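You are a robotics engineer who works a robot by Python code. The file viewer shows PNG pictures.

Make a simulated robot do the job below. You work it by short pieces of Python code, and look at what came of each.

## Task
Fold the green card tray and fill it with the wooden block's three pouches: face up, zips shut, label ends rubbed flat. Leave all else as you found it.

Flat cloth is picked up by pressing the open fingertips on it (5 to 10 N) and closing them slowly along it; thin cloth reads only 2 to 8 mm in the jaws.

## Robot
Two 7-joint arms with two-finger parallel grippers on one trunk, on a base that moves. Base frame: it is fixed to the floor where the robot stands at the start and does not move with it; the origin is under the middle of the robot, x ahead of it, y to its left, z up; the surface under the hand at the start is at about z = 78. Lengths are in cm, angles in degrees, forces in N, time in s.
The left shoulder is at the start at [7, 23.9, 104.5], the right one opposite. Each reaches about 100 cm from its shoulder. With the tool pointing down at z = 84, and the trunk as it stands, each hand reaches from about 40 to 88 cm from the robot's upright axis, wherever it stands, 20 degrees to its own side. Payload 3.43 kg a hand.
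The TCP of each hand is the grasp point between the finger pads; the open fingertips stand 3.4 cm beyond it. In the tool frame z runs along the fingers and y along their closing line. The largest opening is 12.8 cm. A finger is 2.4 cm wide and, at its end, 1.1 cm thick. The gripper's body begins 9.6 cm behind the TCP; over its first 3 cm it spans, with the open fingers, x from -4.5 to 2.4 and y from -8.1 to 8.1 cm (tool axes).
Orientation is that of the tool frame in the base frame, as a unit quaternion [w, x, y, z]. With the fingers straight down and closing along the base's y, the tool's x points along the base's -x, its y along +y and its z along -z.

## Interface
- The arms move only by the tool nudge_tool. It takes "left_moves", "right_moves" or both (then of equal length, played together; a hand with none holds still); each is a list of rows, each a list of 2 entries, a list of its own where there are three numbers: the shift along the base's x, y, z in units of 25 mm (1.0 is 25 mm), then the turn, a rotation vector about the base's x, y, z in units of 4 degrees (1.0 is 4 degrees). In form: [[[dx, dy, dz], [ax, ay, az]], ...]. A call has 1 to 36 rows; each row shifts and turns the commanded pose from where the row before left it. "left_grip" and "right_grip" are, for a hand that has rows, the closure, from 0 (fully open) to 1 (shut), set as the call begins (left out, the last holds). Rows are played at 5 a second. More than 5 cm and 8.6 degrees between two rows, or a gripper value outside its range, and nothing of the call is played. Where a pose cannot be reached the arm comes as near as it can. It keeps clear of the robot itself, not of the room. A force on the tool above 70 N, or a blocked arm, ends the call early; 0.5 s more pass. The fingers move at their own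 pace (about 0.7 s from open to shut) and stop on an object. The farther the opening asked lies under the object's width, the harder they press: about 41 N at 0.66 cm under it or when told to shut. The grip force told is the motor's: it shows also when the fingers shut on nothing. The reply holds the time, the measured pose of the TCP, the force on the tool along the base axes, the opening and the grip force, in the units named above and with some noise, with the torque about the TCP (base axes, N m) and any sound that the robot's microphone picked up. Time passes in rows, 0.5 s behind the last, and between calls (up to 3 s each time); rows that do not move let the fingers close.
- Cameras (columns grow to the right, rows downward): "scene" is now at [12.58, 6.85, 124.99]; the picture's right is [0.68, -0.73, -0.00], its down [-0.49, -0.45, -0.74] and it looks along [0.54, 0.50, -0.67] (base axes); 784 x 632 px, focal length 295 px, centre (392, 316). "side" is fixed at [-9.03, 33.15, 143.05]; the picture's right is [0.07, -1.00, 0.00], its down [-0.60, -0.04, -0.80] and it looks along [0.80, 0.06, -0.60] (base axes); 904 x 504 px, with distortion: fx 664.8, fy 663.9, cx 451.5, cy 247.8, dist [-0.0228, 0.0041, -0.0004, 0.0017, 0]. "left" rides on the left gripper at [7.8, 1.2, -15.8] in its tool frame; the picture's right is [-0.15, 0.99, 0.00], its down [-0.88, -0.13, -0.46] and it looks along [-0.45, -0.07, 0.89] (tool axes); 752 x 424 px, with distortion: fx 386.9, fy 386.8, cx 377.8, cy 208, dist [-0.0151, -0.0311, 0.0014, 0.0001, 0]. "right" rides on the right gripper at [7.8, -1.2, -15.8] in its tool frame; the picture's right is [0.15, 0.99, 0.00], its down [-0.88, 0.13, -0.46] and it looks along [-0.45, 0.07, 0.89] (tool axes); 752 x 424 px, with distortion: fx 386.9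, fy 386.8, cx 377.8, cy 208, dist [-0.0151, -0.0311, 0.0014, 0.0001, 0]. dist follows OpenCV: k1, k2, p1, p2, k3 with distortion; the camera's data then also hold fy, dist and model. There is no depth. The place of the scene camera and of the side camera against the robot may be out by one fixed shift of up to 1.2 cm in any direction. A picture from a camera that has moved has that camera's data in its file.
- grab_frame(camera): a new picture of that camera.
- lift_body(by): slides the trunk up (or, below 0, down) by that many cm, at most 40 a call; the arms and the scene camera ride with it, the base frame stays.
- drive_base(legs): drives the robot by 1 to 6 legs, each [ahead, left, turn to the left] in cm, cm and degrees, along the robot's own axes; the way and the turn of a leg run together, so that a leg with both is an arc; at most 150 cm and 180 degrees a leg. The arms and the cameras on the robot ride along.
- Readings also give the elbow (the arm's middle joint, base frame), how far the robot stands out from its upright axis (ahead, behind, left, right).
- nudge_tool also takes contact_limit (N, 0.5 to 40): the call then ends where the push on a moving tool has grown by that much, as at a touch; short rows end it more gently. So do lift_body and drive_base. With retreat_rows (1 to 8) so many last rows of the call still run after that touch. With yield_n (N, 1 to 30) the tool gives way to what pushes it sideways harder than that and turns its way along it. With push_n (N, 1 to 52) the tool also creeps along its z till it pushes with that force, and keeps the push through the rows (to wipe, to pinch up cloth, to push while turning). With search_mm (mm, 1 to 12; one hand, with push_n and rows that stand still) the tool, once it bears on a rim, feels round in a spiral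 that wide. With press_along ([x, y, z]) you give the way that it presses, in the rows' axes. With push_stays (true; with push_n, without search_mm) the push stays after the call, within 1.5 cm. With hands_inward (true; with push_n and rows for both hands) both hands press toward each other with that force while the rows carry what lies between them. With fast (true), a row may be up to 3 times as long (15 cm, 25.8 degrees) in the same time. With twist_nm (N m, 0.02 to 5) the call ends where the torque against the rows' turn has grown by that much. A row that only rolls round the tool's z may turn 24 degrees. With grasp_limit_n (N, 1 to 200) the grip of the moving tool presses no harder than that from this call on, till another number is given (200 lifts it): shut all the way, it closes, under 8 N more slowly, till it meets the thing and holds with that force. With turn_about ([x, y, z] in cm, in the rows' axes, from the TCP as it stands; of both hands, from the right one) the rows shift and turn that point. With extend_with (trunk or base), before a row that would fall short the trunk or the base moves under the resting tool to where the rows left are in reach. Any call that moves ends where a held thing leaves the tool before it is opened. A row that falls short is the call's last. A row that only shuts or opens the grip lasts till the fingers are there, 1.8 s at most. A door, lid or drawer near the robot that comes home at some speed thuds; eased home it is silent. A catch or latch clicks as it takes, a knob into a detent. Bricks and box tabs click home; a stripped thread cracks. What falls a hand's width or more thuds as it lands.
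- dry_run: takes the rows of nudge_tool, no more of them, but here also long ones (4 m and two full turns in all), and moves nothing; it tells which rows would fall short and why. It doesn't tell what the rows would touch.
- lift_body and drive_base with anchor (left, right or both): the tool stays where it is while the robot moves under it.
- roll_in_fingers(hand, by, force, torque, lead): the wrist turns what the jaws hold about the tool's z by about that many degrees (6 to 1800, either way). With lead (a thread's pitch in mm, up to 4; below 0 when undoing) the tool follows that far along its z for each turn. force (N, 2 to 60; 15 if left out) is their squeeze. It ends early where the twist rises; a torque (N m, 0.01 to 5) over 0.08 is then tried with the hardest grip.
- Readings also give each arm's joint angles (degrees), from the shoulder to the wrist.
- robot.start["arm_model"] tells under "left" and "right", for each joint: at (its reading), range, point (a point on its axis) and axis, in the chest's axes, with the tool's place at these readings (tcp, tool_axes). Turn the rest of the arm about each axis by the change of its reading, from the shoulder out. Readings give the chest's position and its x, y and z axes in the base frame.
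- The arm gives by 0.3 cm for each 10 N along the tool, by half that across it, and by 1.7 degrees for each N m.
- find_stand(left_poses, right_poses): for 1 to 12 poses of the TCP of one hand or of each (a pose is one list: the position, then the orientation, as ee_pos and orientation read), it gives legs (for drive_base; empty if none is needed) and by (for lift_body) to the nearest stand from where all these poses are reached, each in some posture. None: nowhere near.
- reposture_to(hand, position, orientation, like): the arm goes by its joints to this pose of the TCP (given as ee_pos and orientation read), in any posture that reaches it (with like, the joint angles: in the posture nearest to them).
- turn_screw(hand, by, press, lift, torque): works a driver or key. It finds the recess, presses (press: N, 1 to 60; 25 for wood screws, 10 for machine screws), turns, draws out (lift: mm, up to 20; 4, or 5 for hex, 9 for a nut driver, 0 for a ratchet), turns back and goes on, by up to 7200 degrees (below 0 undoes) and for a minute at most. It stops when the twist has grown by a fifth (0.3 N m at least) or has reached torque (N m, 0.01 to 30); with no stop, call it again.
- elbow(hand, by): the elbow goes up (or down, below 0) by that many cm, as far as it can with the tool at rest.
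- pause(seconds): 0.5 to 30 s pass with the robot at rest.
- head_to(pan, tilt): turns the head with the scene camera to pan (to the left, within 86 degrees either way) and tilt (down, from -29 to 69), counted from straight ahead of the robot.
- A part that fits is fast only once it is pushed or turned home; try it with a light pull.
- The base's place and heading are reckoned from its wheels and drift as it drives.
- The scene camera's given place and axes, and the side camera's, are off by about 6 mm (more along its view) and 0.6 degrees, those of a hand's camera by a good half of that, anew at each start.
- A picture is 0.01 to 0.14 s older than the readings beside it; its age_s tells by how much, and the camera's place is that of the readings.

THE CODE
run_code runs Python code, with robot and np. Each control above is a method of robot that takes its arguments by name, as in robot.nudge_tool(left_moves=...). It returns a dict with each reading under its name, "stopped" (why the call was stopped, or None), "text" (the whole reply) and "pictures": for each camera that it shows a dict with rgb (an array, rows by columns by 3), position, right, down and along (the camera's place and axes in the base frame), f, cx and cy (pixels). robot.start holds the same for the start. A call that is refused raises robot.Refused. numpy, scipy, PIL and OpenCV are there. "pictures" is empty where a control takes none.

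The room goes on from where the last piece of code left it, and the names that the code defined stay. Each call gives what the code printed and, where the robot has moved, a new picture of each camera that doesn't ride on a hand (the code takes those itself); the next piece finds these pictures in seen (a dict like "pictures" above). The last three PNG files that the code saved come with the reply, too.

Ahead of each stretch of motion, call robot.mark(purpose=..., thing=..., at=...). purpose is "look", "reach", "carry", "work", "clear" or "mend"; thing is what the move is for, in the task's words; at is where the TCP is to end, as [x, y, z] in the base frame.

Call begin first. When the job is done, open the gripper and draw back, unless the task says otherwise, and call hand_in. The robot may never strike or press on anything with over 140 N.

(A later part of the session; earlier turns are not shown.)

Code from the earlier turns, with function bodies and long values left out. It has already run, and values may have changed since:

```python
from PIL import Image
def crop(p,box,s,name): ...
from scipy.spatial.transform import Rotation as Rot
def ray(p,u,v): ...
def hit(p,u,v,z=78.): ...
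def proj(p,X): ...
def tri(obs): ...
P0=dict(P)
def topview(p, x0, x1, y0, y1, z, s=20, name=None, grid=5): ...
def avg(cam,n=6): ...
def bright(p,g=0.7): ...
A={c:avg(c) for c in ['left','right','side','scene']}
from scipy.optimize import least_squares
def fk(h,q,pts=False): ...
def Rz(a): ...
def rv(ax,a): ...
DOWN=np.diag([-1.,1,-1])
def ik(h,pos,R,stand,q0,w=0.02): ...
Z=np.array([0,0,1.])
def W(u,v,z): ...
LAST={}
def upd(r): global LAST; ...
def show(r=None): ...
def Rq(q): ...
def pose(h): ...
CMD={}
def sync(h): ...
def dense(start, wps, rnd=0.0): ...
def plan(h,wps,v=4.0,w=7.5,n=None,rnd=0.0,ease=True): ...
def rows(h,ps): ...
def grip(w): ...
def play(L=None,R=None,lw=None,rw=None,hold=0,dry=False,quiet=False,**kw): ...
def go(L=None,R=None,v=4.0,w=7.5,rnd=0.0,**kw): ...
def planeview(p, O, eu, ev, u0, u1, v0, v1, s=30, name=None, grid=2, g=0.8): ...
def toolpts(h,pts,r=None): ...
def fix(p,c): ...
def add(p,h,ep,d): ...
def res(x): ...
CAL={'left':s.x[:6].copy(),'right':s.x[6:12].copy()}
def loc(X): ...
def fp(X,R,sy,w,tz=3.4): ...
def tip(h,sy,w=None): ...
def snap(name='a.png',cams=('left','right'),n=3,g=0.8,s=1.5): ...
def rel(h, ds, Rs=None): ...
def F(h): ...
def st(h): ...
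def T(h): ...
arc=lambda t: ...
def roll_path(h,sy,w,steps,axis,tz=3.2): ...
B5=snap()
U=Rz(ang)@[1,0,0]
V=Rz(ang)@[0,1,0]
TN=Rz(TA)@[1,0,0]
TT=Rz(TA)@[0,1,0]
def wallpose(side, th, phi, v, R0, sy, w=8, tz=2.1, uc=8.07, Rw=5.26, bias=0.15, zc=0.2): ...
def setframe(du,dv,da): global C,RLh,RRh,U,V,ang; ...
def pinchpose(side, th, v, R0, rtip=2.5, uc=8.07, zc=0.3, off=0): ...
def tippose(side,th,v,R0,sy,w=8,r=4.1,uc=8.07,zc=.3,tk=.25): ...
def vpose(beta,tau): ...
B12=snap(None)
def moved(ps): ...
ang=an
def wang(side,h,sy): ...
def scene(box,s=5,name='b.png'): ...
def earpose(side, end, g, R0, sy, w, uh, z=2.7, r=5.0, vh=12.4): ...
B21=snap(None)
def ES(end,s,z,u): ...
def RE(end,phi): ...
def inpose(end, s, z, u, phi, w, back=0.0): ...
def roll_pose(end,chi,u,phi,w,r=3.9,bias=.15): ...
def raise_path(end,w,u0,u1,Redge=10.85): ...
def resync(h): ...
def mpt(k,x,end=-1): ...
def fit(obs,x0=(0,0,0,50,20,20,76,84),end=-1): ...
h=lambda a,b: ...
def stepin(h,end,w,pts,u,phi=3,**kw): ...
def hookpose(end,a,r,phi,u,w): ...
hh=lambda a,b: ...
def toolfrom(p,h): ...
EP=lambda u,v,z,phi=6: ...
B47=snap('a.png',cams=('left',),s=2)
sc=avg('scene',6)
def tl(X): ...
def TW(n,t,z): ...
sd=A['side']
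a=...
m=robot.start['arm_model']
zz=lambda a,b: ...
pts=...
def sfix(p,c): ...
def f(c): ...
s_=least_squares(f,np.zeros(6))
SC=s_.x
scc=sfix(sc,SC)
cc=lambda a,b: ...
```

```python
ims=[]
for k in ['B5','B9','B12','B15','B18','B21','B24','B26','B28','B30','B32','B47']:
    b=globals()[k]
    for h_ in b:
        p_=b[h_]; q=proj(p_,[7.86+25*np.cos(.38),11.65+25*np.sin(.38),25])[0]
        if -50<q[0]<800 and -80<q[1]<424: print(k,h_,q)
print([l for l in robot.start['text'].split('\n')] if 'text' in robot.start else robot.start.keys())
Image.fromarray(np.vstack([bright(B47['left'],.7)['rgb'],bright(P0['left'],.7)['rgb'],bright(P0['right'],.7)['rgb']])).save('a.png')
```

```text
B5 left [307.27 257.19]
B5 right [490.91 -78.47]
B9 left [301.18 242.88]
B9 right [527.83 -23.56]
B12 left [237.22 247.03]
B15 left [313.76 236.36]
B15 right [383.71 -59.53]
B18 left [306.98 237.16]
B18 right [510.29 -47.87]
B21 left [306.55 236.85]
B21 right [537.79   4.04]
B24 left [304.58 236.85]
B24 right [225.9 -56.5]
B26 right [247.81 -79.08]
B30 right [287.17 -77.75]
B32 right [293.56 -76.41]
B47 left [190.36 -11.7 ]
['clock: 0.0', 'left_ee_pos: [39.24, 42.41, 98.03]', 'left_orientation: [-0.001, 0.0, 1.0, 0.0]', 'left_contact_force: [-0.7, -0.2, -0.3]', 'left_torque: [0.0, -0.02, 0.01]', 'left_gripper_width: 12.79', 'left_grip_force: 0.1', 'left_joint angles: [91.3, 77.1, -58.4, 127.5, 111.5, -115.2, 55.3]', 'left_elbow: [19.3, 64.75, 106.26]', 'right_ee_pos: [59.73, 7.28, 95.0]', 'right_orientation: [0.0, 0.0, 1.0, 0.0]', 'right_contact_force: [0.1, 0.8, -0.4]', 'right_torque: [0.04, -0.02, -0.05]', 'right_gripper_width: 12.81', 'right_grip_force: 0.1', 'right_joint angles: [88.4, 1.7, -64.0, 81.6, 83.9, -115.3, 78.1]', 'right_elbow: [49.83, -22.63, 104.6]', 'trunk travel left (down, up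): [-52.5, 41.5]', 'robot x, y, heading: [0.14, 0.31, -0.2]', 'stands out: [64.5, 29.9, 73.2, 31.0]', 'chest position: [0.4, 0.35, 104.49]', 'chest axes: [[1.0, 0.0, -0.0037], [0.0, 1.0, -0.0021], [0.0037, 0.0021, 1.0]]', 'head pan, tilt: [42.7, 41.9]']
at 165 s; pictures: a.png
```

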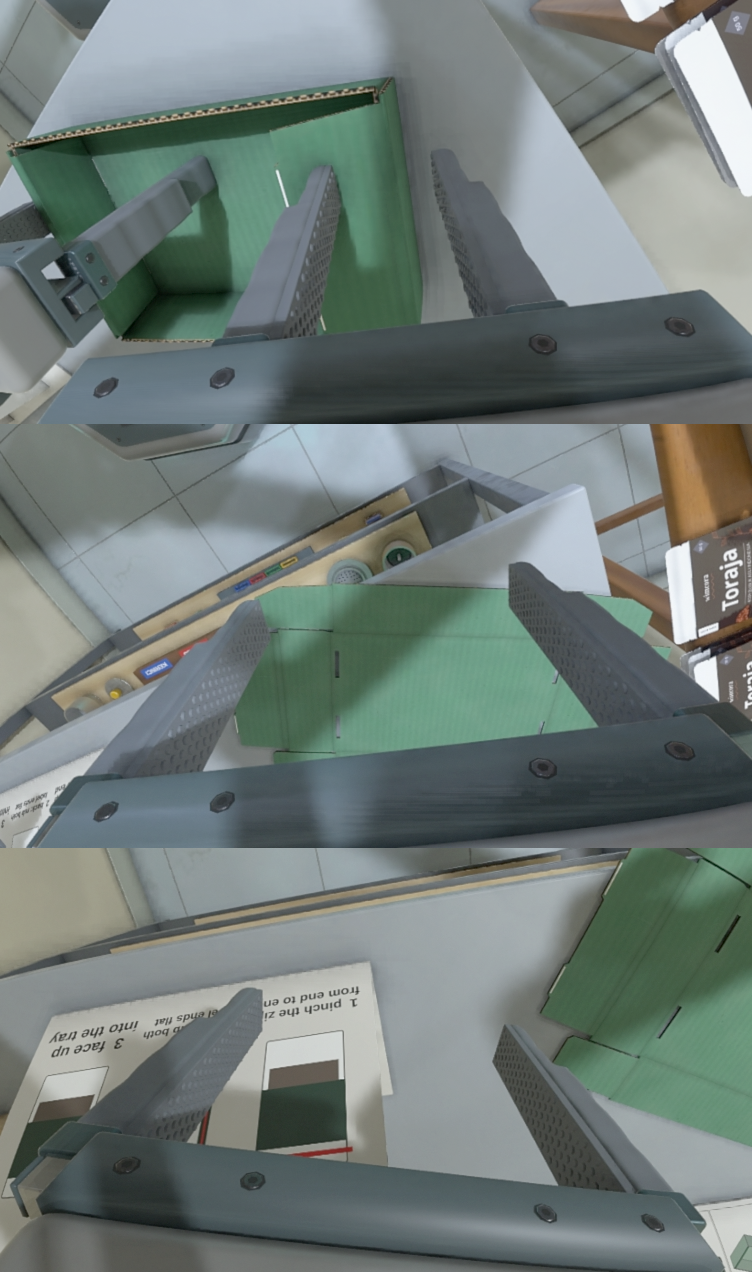

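```python
Image.fromarray(np.vstack([bright(B5['left'],.7)['rgb'],bright(B12['left'],.7)['rgb'],bright(B21['right'],.7)['rgb']])).save('a.png')
pl0=P0['left']
for z_ in (15,22,30):
    print(z_,[hit(pl0,*uv,z_)[:2].round(1) for uv in [(72,0),(125,36),(238,19),(250,0)]],[hit(P0['scene'],*uv,z_)[:2].round(1) for uv in [(383,556),(412,558),(465,630)]])
    print('   now',[(Rz(-21.9)@(hit(B47['left'],*uv,z_)-[7.86,11.65,0]))[:2].round(1) for uv in [(36,0),(82,39),(110,0)]])
```

```text
15 [array([ 16.6, -26.7]), array([ 26.8, -16.9]), array([27.9, 11.3]), array([24.5, 15.2])] [array([23.2, 20.4]), array([28.6, 13.9]), array([26.7, -5.3])]
   now [array([ -9. , -33.7]), array([  5.5, -32.9]), array([  7.1, -19.7])]
22 [array([ 17.7, -21.8]), array([ 27.1, -12.6]), array([28.1, 13.6]), array([25. , 17.2])] [array([22.5, 19.5]), array([27.6, 13.4]), array([25.8, -4.5])]
   now [array([ -3.5, -28.6]), array([  9.8, -27.8]), array([ 11.3, -15.7])]
30 [array([ 18.9, -16.1]), array([27.5, -7.7]), array([28.4, 16.2]), array([25.5, 19.5])] [array([21.7, 18.5]), array([26.4, 12.9]), array([24.8, -3.6])]
   now [array([  2.8, -22.7]), array([ 14.8, -22. ]), array([ 16.1, -11.1])]
at 165 s; pictures: a.png
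```

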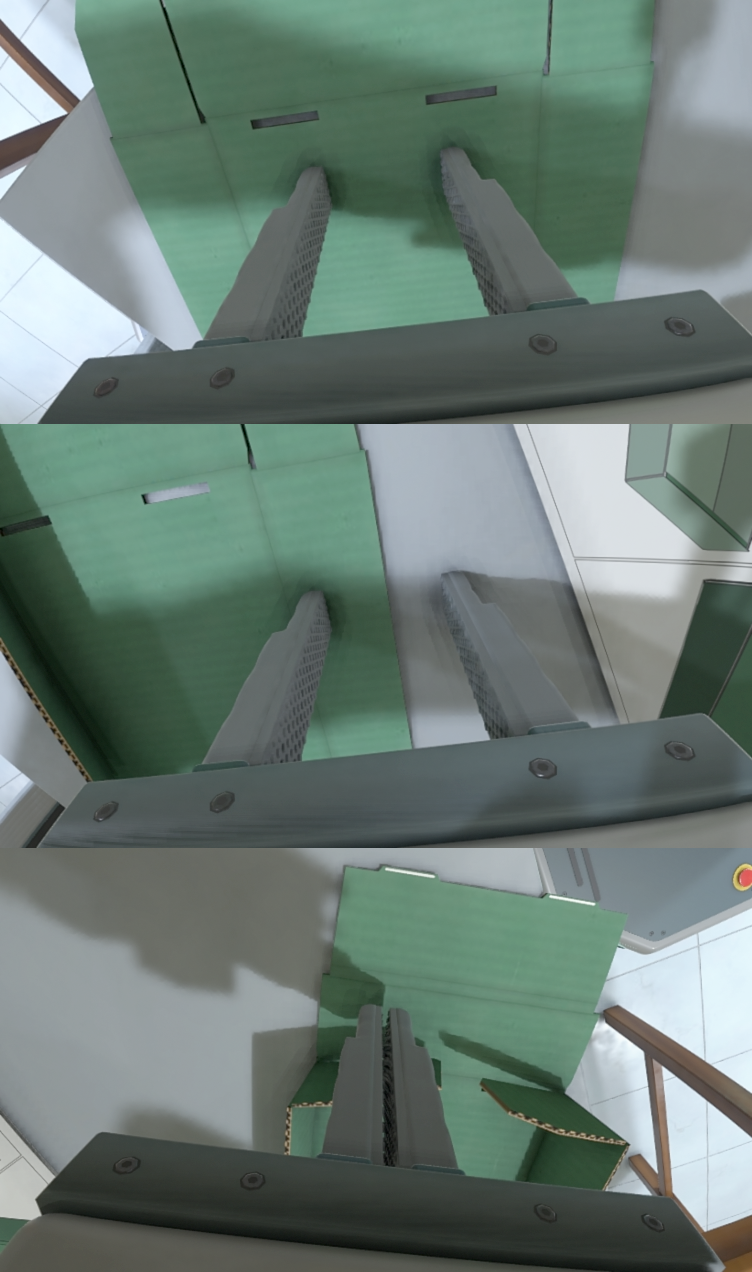

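```python
TA=17.8
def Rv(psi): return Rz(TA+psi)@DOWN     # vertical hand, tool -x (view side) toward table heading psi
def Rh(az,sg=1,el=0):
    # horizontal hand pointing to table heading az, closing axis vertical; sg=+1: tool y up
    z=Rz(TA+az)@np.array([np.cos(np.radians(el)),0,-np.sin(np.radians(el))]); y=sg*(Z-z*(Z@z)); y/=np.linalg.norm(y); return np.array([np.cross(y,z),y,z]).T
def stand(n,t,hd,zc=122.2): X=TW(n,t,0); return (X[0],X[1],TA+hd,zc)
S1=stand(17,-16,25)
qR=np.array(LAST['right_joint angles']); qL=np.array(LAST['left_joint angles'])
def chain(h,S,items,q):
    for nm,p_,R_ in items:
        q,e,mg,el=ik(h,p_,R_,S,q); print('%-10s'%nm,q.round(0),'e %.2f mg %.0f'%(e,mg),'elbow',tl(el).round(0))
    return q
trayaz=ang+90-TA; print('tray V az',trayaz)
for psi in (-90,90):
  print('psi',psi)
  chain('right',S1,[('mid',TW(65,-20,105),Rv(psi/2)),('look',TW(74,-52,100),Rv(psi)),('gayo',TW(74.3,-50,85.3),Rv(psi)),('flores',TW(88,-54,85.3),Rv(psi)),('ker',TW(103.7,-50,85.3),Rv(psi)),('up',TW(100,-45,103),Rv(psi))],qR)
print('work')
chain('right',S1,[('w%d'%a,TW(62,-8,100),Rv(a)) for a in (0,45,90,135,180,225,0,-45,-90,-135,-180)]+[('tray',W(0,-4,4),Rv(trayaz-360)),('tray',W(0,4,4),Rv(trayaz-180))],qR)
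for sg in (1,-1):
  print('left',sg)
  chain('left',S1,[('a',TW(55,20,100),Rh(-70,sg,45)),('b',TW(58,6,100),Rh(-70,sg)),('c',TW(52,-2,100),Rh(-70,sg)),('d',TW(70,2,100),Rh(-70,sg))],qL)
```

```text
tray V az 58.38000000000001
psi -90
mid        [ 97.  54. -86. 136. 100. -94. 153.] e 0.01 mg 7 elbow [ 72. -53. 126.]
look       [ 93.  97. -90. 121.  91. -93. 138.] e 0.00 mg 21 elbow [ 49. -75. 122.]
gayo       [  81.   92. -104.  118.   79.  -70.  143.] e 0.00 mg 25 elbow [ 53. -73. 121.]
flores     [  82.   81. -101.   89.   89.  -71.  124.] e 0.00 mg 43 elbow [ 60. -69. 120.]
ker        [ 80.  56. -97.  45.  97. -75. 104.] e 0.00 mg 39 elbow [ 71. -54. 117.]
up         [ 97.  62. -95.  67.  92. -93. 119.] e 0.00 mg 21 elbow [ 69. -59. 125.]
psi 90
mid        [ 96.  54. -85. 136. 100. -94.  63.] e 0.01 mg 7 elbow [ 72. -53. 125.]
look       [ 92.  97. -90. 121.  91. -93. -42.] e 0.00 mg 21 elbow [ 49. -75. 122.]
gayo       [  80.   92. -103.  118.   79.  -70.  -37.] e 0.00 mg 25 elbow [ 53. -73. 121.]
flores     [  81.   81. -101.   89.   89.  -71.  -56.] e 0.00 mg 43 elbow [ 60. -69. 120.]
ker        [ 80.  56. -96.  45.  96. -75. -76.] e 0.00 mg 39 elbow [ 71. -55. 117.]
up         [ 97.  62. -94.  67.  92. -93. -61.] e 0.00 mg 21 elbow [ 69. -59. 125.]
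work
w0         [ 88.  34. -85. 129.  91. -94. 120.] e 0.01 mg 14 elbow [ 76. -39. 121.]
w45        [ 88.  34. -85. 129.  91. -94.  75.] e 0.01 mg 14 elbow [ 76. -39. 121.]
w90        [ 88.  34. -85. 129.  91. -94.  30.] e 0.01 mg 14 elbow [ 76. -39. 121.]
w135       [ 88.  34. -85. 129.  91. -94. -15.] e 0.01 mg 14 elbow [ 76. -39. 121.]
w180       [ 88.  34. -85. 129.  91. -94. -60.] e 0.01 mg 14 elbow [ 76. -39. 121.]
w225       [  88.   34.  -85.  129.   91.  -94. -105.] e 0.01 mg 14 elbow [ 76. -39. 121.]
w0         [  86.    5.  -84.  143.   95. -114. -171.] e 21.54 mg 0 elbow [ 72. -18. 120.]
w-45       [ 135.    8. -146.  139.   81.  -31. -171.] e 5.63 mg 0 elbow [ 64. -26. 151.]
w-90       [ 121.   26. -125.  129.  101.  -58. -154.] e 0.00 mg 14 elbow [ 72. -35. 141.]
w-135      [ 121.   26. -126.  129.  101.  -57. -109.] e 0.01 mg 14 elbow [ 72. -35. 141.]
w-180      [ 121.   26. -126.  129.  101.  -57.  -64.] e 0.01 mg 14 elbow [ 72. -35. 141.]
tray       [  83.   -5. -109.   66.   92.  -71.   38.] e 0.00 mg 17 elbow [ 68. -11. 116.]
tray       [  77.  -19.  -97.   29.   86.  -78. -163.] e 0.07 mg 3 elbow [ 61.  -3. 113.]
left 1
a          [  44.   49.  -36.  118.  101.  -82. -130.] e 0.00 mg 25 elbow [ 20.  46. 103.]
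b          [  19.   29.  -25.  114.  113.  -62. -150.] e 0.00 mg 21 elbow [19. 32. 87.]
c          [  12.   28.  -29.  129.  101.  -55. -141.] e 0.01 mg 14 elbow [15. 30. 85.]
d          [  30.   15.  -29.   97.  106.  -65. -151.] e 0.00 mg 20 elbow [30. 27. 88.]
left -1
a          [ 55.  56. -54. 118. 106. -70.  47.] e 0.00 mg 25 elbow [ 19.  49. 109.]
b          [ 26.  38. -38. 114. 123. -50.  23.] e 0.00 mg 29 elbow [19. 38. 92.]
c          [ 21.  38. -44. 129. 109. -40.  33.] e 0.01 mg 14 elbow [16. 37. 91.]
d          [ 37.  23. -42.  97. 118. -53.  23.] e 0.00 mg 45 elbow [30. 33. 92.]
at 165 s; pictures: none, as the robot has not moved
```

```python
for S in [(19,-6,35),(18,-4,35),(19,-3,40)]:
    S1=stand(*S); print('==',S)
    q=chain('right',S1,[('start',TW(60,25,92),Rv(0)),('mid',TW(72,0,103),Rv(-20)),('mid',TW(78,-25,105),Rv(-55)),('look',TW(74.3,-50,103),Rv(-90)),('gayo',TW(74.3,-50,85.3),Rv(-90)),('ker',TW(103.7,-50,85.3),Rv(-90)),('mid',TW(80,-25,103),Rv(0)),('flores',TW(88,-54,85.3),Rv(90)),('mid',TW(80,-15,103),Rv(100))]+[('w%d'%a,TW(70,15,100),Rv(a)) for a in (125,215,35)]+[('tray',W(0,-4.5,4),Rv(trayaz))],qR)
    chain('left',S1,[('a',TW(50,40,100),Rh(-55,-1,45)),('b',TW(62,27,100),Rh(-55,-1)),('c',TW(66,20,100),Rh(-55,-1)),('d',TW(76,27,100),Rh(-55,-1)),('d',TW(56,14,100),Rh(-55,-1))],qL)
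```

```text
== (19, -6, 35)
start      [ 78.  15. -86. 105.  79. -94. 125.] e 0.00 mg 20 elbow [ 77.  -4. 114.]
mid        [ 93.  54. -86. 128.  95. -94. 129.] e 0.00 mg 15 elbow [ 80. -33. 124.]
mid        [ 90.  91. -79. 128.  97. -99. 128.] e 0.01 mg 15 elbow [ 65. -56. 123.]
look       [ 86. 122. -81. 118.  94. -94. 121.] e 0.00 mg 20 elbow [ 44. -65. 124.]
gayo       [  87.  118. -111.  114.   81.  -68.  123.] e 0.00 mg 28 elbow [ 46. -64. 122.]
ker        [  80.   78. -105.   49.  105.  -71.   94.] e 0.00 mg 41 elbow [ 72. -49. 119.]
mid        [ 96.  90. -88. 125.  94. -96.  70.] e 0.00 mg 18 elbow [ 65. -55. 123.]
flores     [  89.  103. -111.   86.   92.  -69.  -72.] e 0.00 mg 35 elbow [ 57. -61. 121.]
mid        [ 106.   76. -102.  124.   96.  -92.  -18.] e 0.00 mg 19 elbow [ 72. -48. 125.]
w125       [ 98.  32. -98. 112.  95. -84. -11.] e 0.00 mg 30 elbow [ 81. -17. 127.]
w215       [  96.   32.  -96.  112.   94.  -85. -101.] e 0.00 mg 29 elbow [ 81. -17. 126.]
w35        [ 102.   32. -104.  112.   97.  -80.   79.] e 0.00 mg 31 elbow [ 80. -17. 129.]
tray       [  86.   21. -112.  101.   82.  -68.   58.] e 0.00 mg 34 elbow [ 79.  -9. 119.]
a          [ 55.  59. -53. 115. 107. -68.  46.] e 0.00 mg 28 elbow [  8.  58. 110.]
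b          [ 31.  34. -38. 104. 123. -50.  22.] e 0.00 mg 39 elbow [16. 48. 92.]
c          [ 34.  27. -45. 105. 114. -44.  28.] e 0.00 mg 38 elbow [20. 46. 91.]
d          [ 44.  18. -41.  79. 121. -56.  17.] e 0.00 mg 40 elbow [29. 44. 94.]
d          [ 24.  33. -45. 125. 101. -37.  39.] e 0.00 mg 18 elbow [12. 45. 89.]
== (18, -4, 35)
start      [ 78.  18. -86. 108.  79. -94. 125.] e 0.00 mg 20 elbow [ 76.  -4. 114.]
mid        [ 93.  57. -86. 128.  95. -94. 126.] e 0.00 mg 15 elbow [ 78. -33. 124.]
mid        [ 78.  93. -68. 126.  97. -99. 123.] e 0.00 mg 15 elbow [ 63. -55. 123.]
look       [ 82. 122. -80. 114.  95. -91. 117.] e 0.00 mg 23 elbow [ 43. -62. 126.]
gayo       [  82.  117. -109.  111.   84.  -65.  119.] e 0.00 mg 29 elbow [ 46. -62. 123.]
ker        [  76.   75. -100.   41.  106.  -72.   88.] e 0.00 mg 38 elbow [ 72. -46. 118.]
mid        [ 86.  92. -79. 123.  94. -96.  66.] e 0.00 mg 18 elbow [ 63. -54. 123.]
flores     [  80.  102. -105.   81.   96.  -66.  -76.] e 0.00 mg 41 elbow [ 57. -58. 122.]
mid        [100.  79. -94. 123.  95. -94. -21.] e 0.00 mg 20 elbow [ 70. -47. 124.]
w125       [ 94.  36. -93. 114.  93. -88. -12.] e 0.00 mg 26 elbow [ 80. -17. 125.]
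w215       [  93.   36.  -92.  114.   92.  -89. -102.] e 0.00 mg 25 elbow [ 80. -17. 124.]
w35        [ 96.  35. -96. 114.  94. -86.  78.] e 0.00 mg 28 elbow [ 80. -17. 126.]
tray       [  82.   25. -105.  103.   78.  -74.   57.] e 0.00 mg 40 elbow [ 79. -10. 116.]
a          [ 55.  57. -53. 117. 105. -68.  50.] e 0.00 mg 26 elbow [  8.  60. 109.]
b          [ 31.  32. -39. 105. 119. -49.  24.] e 0.00 mg 38 elbow [16. 49. 92.]
c          [ 34.  25. -45. 105. 110. -43.  30.] e 0.00 mg 38 elbow [21. 46. 91.]
d          [ 43.  16. -41.  79. 118. -55.  18.] e 0.00 mg 38 elbow [29. 45. 94.]
d          [ 22.  29. -43. 125.  94. -40.  43.] e 0.00 mg 18 elbow [13. 44. 87.]
== (19, -3, 40)
start      [ 78.  24. -86. 115.  79. -94. 130.] e 0.00 mg 20 elbow [ 79.  -3. 114.]
mid        [ 93.  66. -86. 134.  96. -94. 129.] e 0.01 mg 9 elbow [ 80. -33. 124.]
mid        [ 76. 104. -67. 129.  98. -95. 121.] e 0.01 mg 14 elbow [ 61. -54. 125.]
look       [ 87. 131. -82. 114.  94. -94. 113.] e 0.00 mg 15 elbow [ 42. -60. 124.]
gayo       [  85.  127. -111.  111.   84.  -66.  115.] e 0.00 mg 19 elbow [ 45. -60. 123.]
ker        [  79.   85. -108.   45.  110.  -69.   87.] e 0.00 mg 38 elbow [ 72. -45. 120.]
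mid        [ 83. 102. -76. 126.  95. -95.  64.] e 0.00 mg 17 elbow [ 62. -54. 124.]
flores     [  86.  110. -110.   82.   95.  -67.  -79.] e 0.00 mg 36 elbow [ 57. -57. 122.]
mid        [105.  88. -98. 127.  95. -96. -21.] e 0.00 mg 16 elbow [ 70. -47. 123.]
w125       [ 96.  43. -96. 120.  93. -86.  -8.] e 0.00 mg 23 elbow [ 82. -16. 126.]
w215       [ 95.  43. -95. 120.  93. -87. -98.] e 0.00 mg 23 elbow [ 82. -16. 125.]
w35        [ 98.  43. -99. 120.  94. -84.  82.] e 0.00 mg 23 elbow [ 82. -16. 127.]
tray       [  83.   32. -108.  110.   77.  -72.   62.] e 0.00 mg 33 elbow [ 81.  -9. 117.]
a          [ 56.  50. -53. 116. 102. -71.  51.] e 0.00 mg 27 elbow [  8.  60. 108.]
b          [ 33.  26. -40. 104. 115. -52.  26.] e 0.00 mg 39 elbow [16. 47. 90.]
c          [ 34.  19. -46. 104. 107. -46.  31.] e 0.00 mg 39 elbow [21. 45. 90.]
d          [ 44.  10. -42.  77. 115. -58.  19.] e 0.00 mg 32 elbow [29. 44. 93.]
d          [ 22.  23. -44. 124.  92. -45.  44.] e 0.00 mg 19 elbow [13. 42. 86.]
at 165 s; pictures: none, as the robot has not moved
```

```python
pR,RR=CMD['right']; pL,RL=CMD['left']
Rs=[(pR+Z*dz-V*dv,RR) for dz,dv in [(1.2,.25),(2.6,.6),(5,.7),(8,.7),(10.5,.7),(11.5,.7)]]
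Ls=[(pL+Z*dz,RL) for dz in (1.0,1.8,4,7,9.5,10.5)]
robot.mark(purpose='clear',thing='green card tray',at=list(Ls[-1][0]))
play(L=Ls,R=Rs,lw=3.5,quiet=True); st('left'); st('right'); sync('right')
B53=snap('a.png',cams=('left','right'),s=1.5)
robot.mark(purpose='look',thing='wooden block and the room at the right')
upd(robot.head_to(pan=-38,tilt=33));
```

```text
left tip- [-4.16 10.68 11.95] tip+ [-4.14 14.13 11.93] F [-0.05  0.19 -0.4 ] Fother [-0.1  -0.85  0.1 ] None ['stops so far: 1, the hardest at 103 N']
    right tip- [ -3.16 -13.58  11.4 ] tip+ [-3.52 -3.61 10.98] F [-0.1  -0.85  0.1 ] Fother [-0.05  0.19 -0.4 ] None ['stops so far: 1, the hardest at 103 N']
at 168 s; pictures: scene, side, a.png
```

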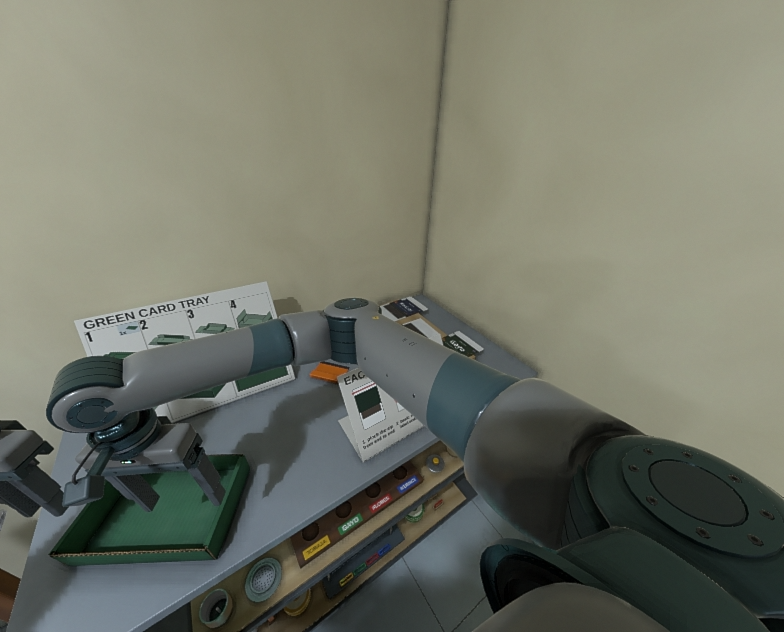

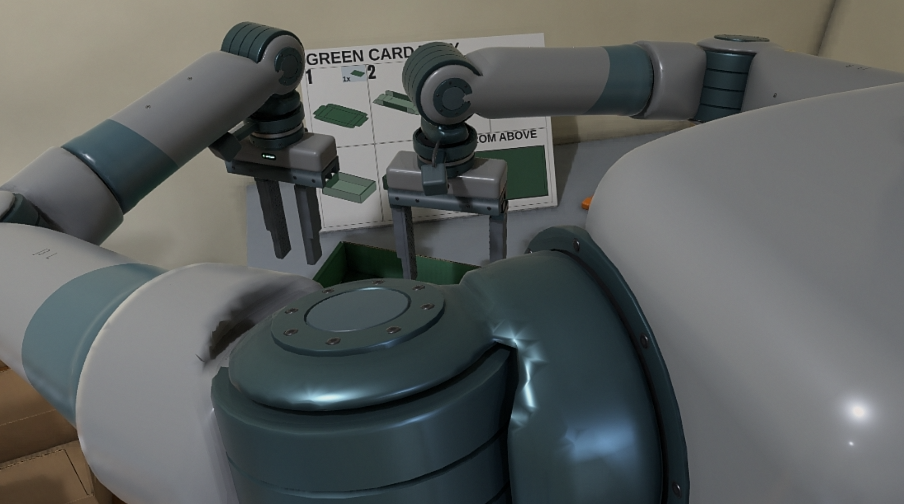

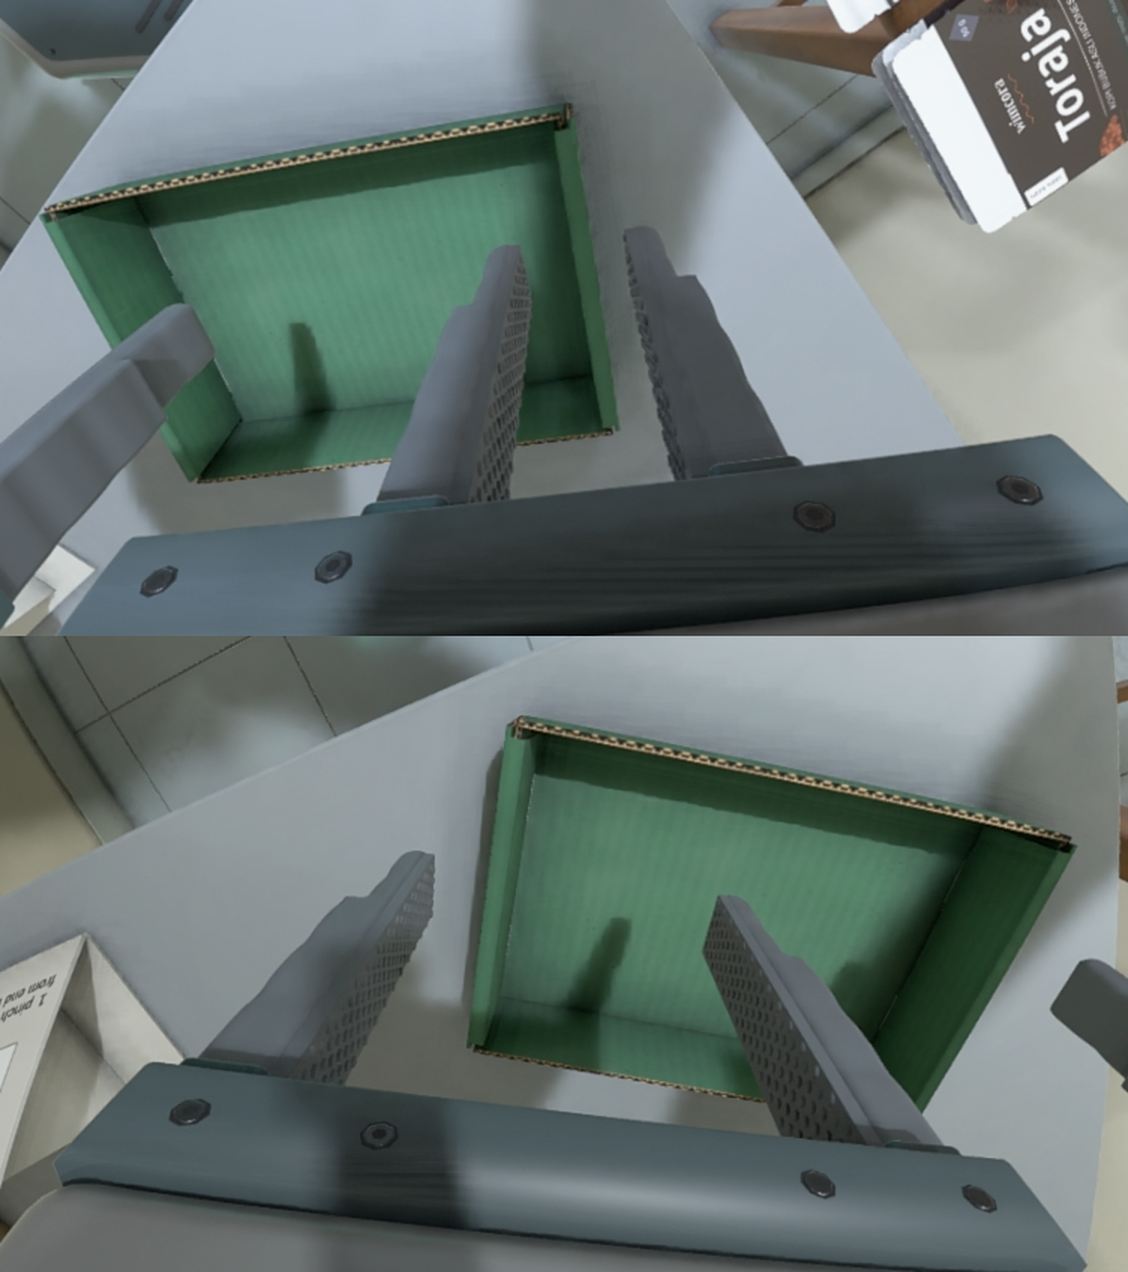

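```python
x0,y0,h0=LAST['robot x, y, heading']; S1=stand(18.5,-4.5,35)
d=Rz(-h0)@np.array([S1[0]-x0,S1[1]-y0,0]); th=S1[2]-h0
al=Rz(-th/2)@d/np.sinc(np.radians(th)/2/np.pi); print(al,th)
robot.mark(purpose='reach',thing="wooden block's pouches",at=list(TW(74.3,-50,103)))
upd(robot.drive_base(legs=[[float(al[0]),float(al[1]),float(th)]])); sync('left'); sync('right')
x0,y0,h0=LAST['robot x, y, heading']; print(tl([x0,y0,0]),h0-TA,LAST['stopped'],tl(pose('left')[0]),tl(pose('right')[0]))
B54=snap('a.png',cams=('left','right'),s=1.5)
```

```text
[  2.64 -15.1    0.  ] 30.9
[17.86 -4.07  0.  ] 34.900000000000006 None [57.31 51.96 93.31] [57.83 30.98 92.57]
at 171 s; pictures: scene, side, a.png
```

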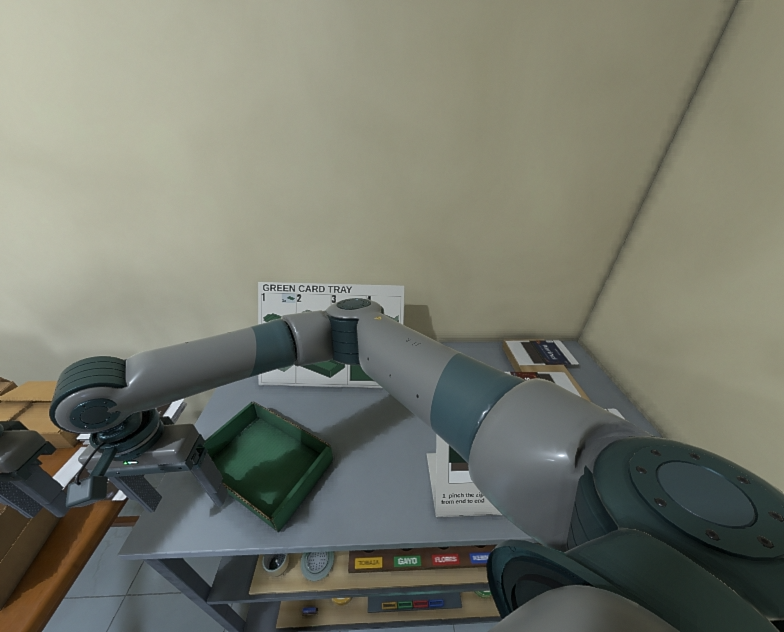

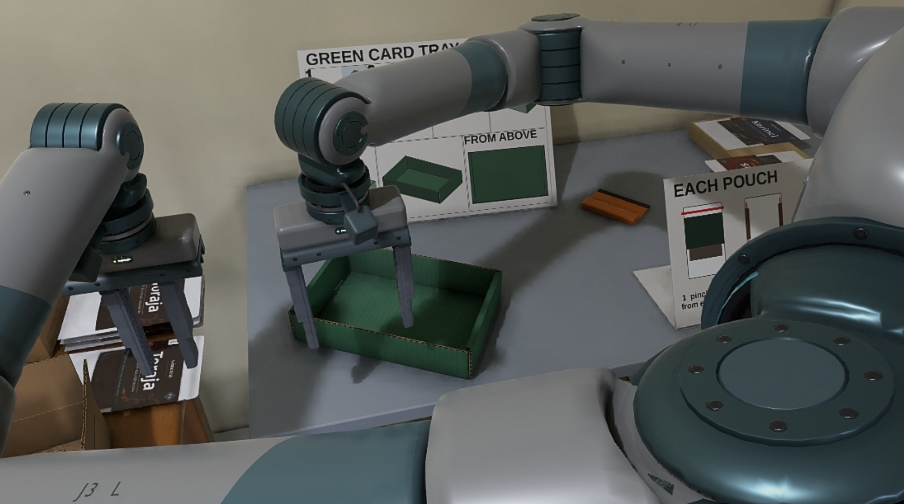

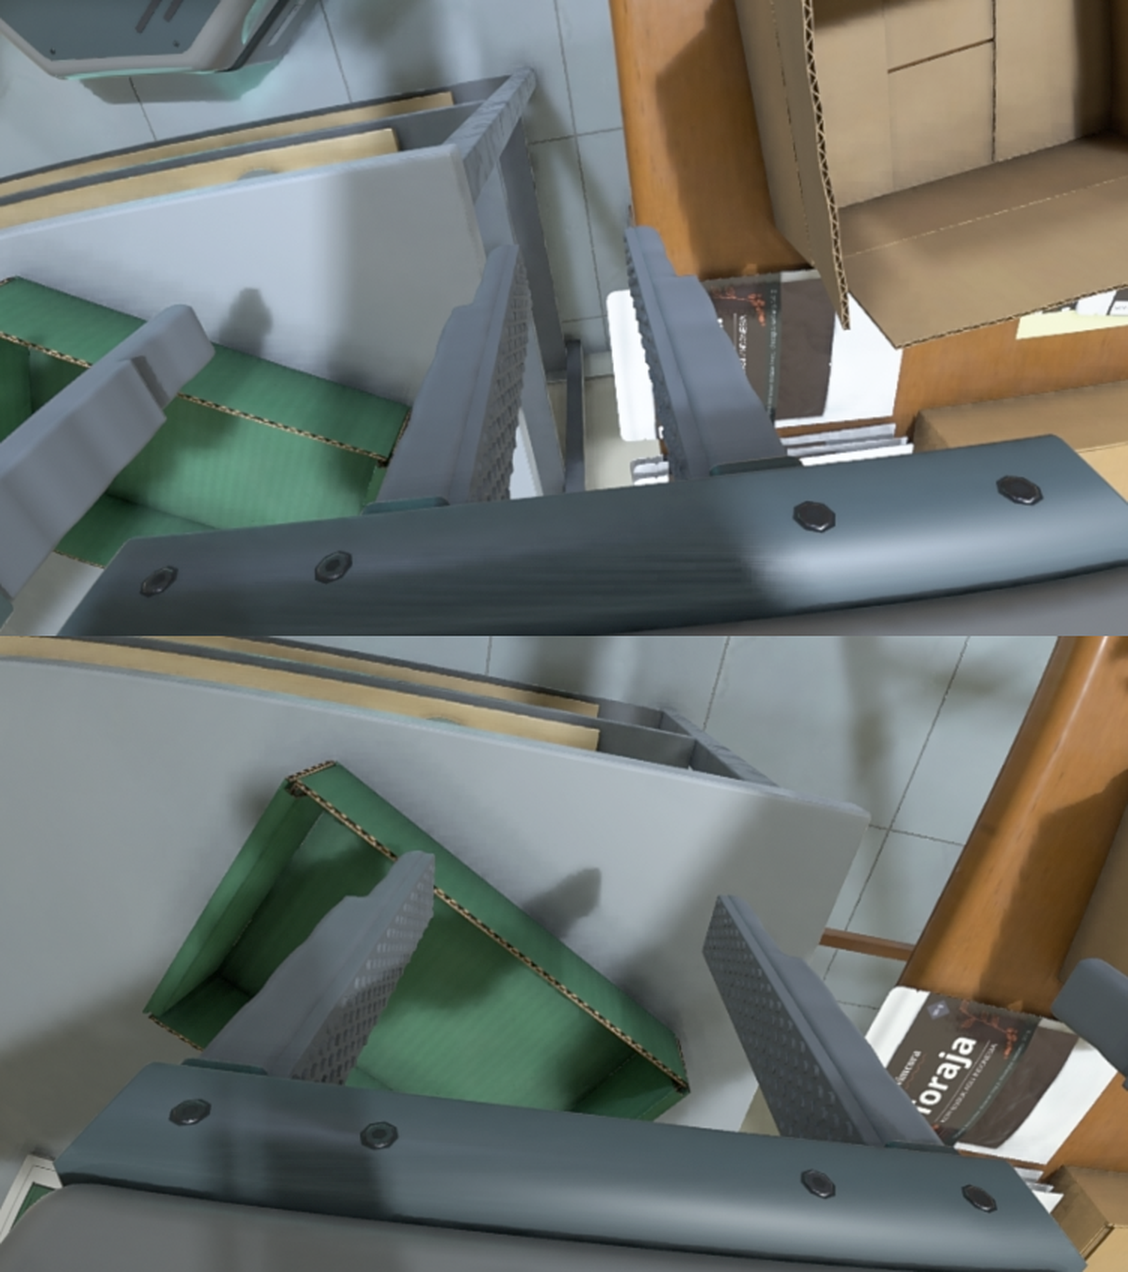

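```python
wps=[(TW(66,15,103),Rv(-12)),(TW(76,-12,106),Rv(-42)),(TW(78,-33,106),Rv(-70)),(TW(77,-47,105),Rv(-90))]
go(R=wps,v=4.6,w=8,rnd=1,dry=True)
robot.mark(purpose='reach',thing='Gayo pouch',at=list(wps[-1][0]))
go(R=wps,v=4.6,w=8,rnd=1,rw=12.8,quiet=True); print(LAST['stopped'],tl(pose('right')[0]),tl(LAST['right_elbow']),LAST['right_joint angles'])
G1=snap('a.png',cams=('right',),n=5,s=2)
```

```text
every row is in reach
None [ 76.92 -46.86 105.13] [ 46.56 -61.7  125.37] [81.3, 117.2, -74.9, 113.3, 96.7, -95.3, 121.8]
at 176 s; pictures: scene, side, a.png
```

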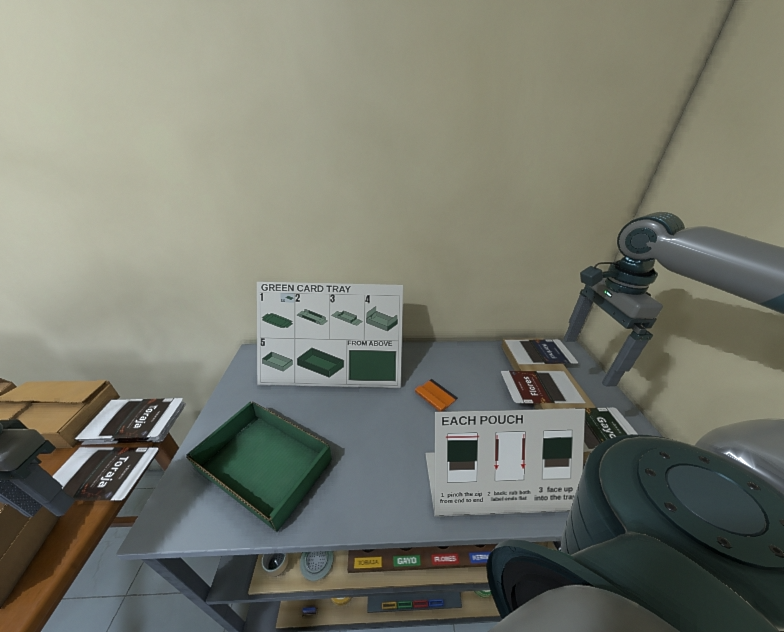

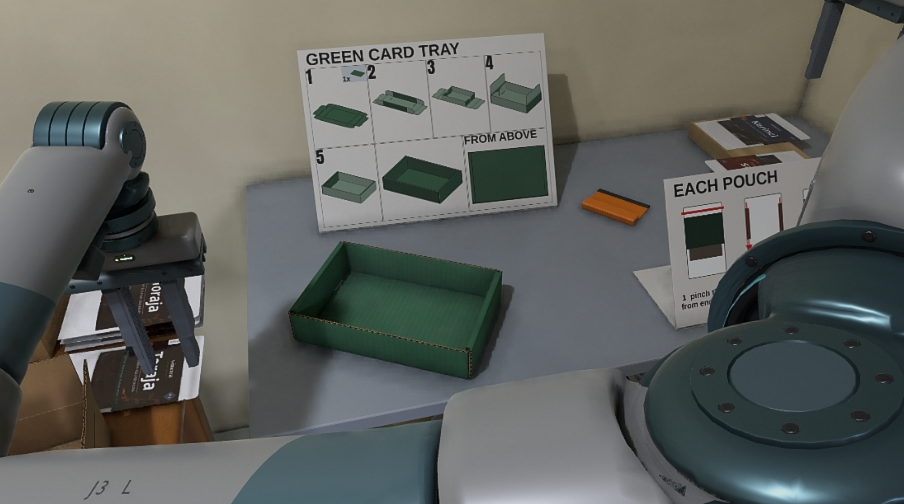

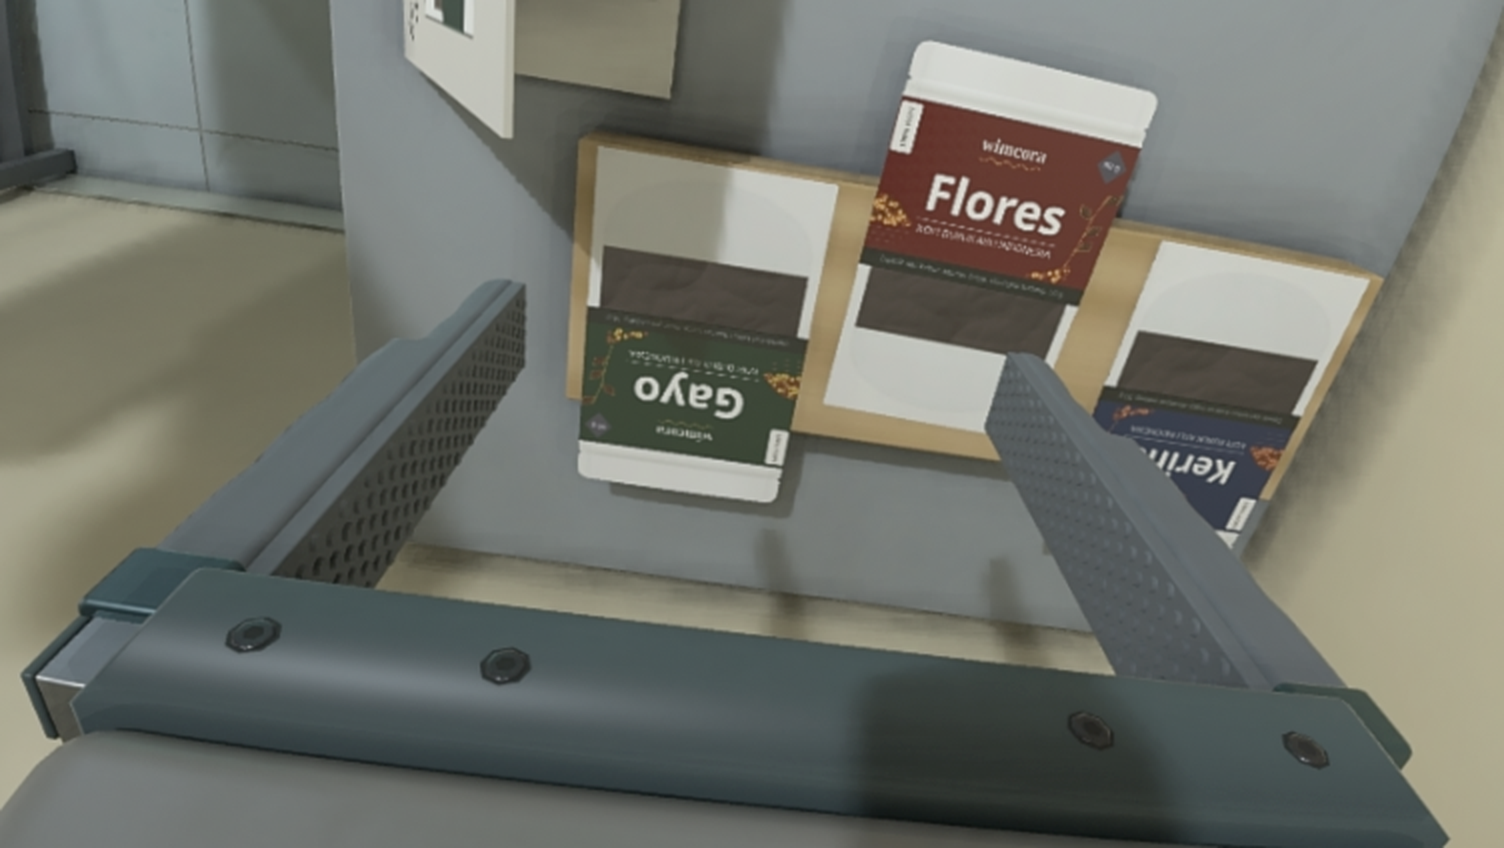

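```python
g=G1['right']; sc2=sfix(avg('scene',6),SC); sd2=avg('side',6)
planeview(g,TW(0,0,82),TT,TN*-1,-68,-36,-114,-62,28,'a.png',2,g=.8)
Image.fromarray(bright(sc2,.8)['rgb']).crop((480,325,640,465)).resize((1280,1120),Image.LANCZOS).save('b.png')
Image.fromarray(bright(sd2,.7)['rgb']).crop((670,100,830,200)).resize((1440,900),Image.LANCZOS).save('c.png')
for z_ in (81.5,82.5):
    print(z_,[tl(hit(g,*hh(*uv),z_))[:2].round(2) for uv in [(598,147),(838,186),(578,476),(776,503),(581,137),(566,398),(1383,277)]])
print('blk bottom',tl(hit(g,*hh(596,128),78.05)),'sign bottom',tl(hit(g,*hh(405,55),78.05)),'table front',tl(hit(g,*hh(335,100),78.05)),tl(hit(g,*hh(352,330),78.05)),'right end',tl(hit(g,*hh(600,575),78.05)))
print('sign top',[tl(hit(g,*hh(508,137),z_)) for z_ in (93,95,97)])
```

```text
81.5 [array([ 68.27, -45.14]), array([ 80.28, -45.26]), array([ 68.11, -64.26]), array([ 80.16, -64.33]), array([ 67.42, -44.79]), array([ 67.21, -59.14]), array([109.95, -45.27])]
82.5 [array([ 68.46, -44.98]), array([ 80.17, -45.09]), array([ 68.31, -63.61]), array([ 80.05, -63.68]), array([ 67.63, -44.63]), array([ 67.43, -58.63]), array([109.08, -45.11])]
blk bottom [ 67.46 -44.75  78.05] sign bottom [ 57.46 -42.51  78.05] table front [ 53.61 -45.22  78.05] [ 53.49 -58.32  78.05] right end [ 69.31 -74.38  78.05]
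sign top [array([ 67.31, -43.38,  93.  ]), array([ 67.91, -43.05,  95.  ]), array([ 68.51, -42.71,  97.  ])]
at 176 s; pictures: a.png, b.png, c.png
```

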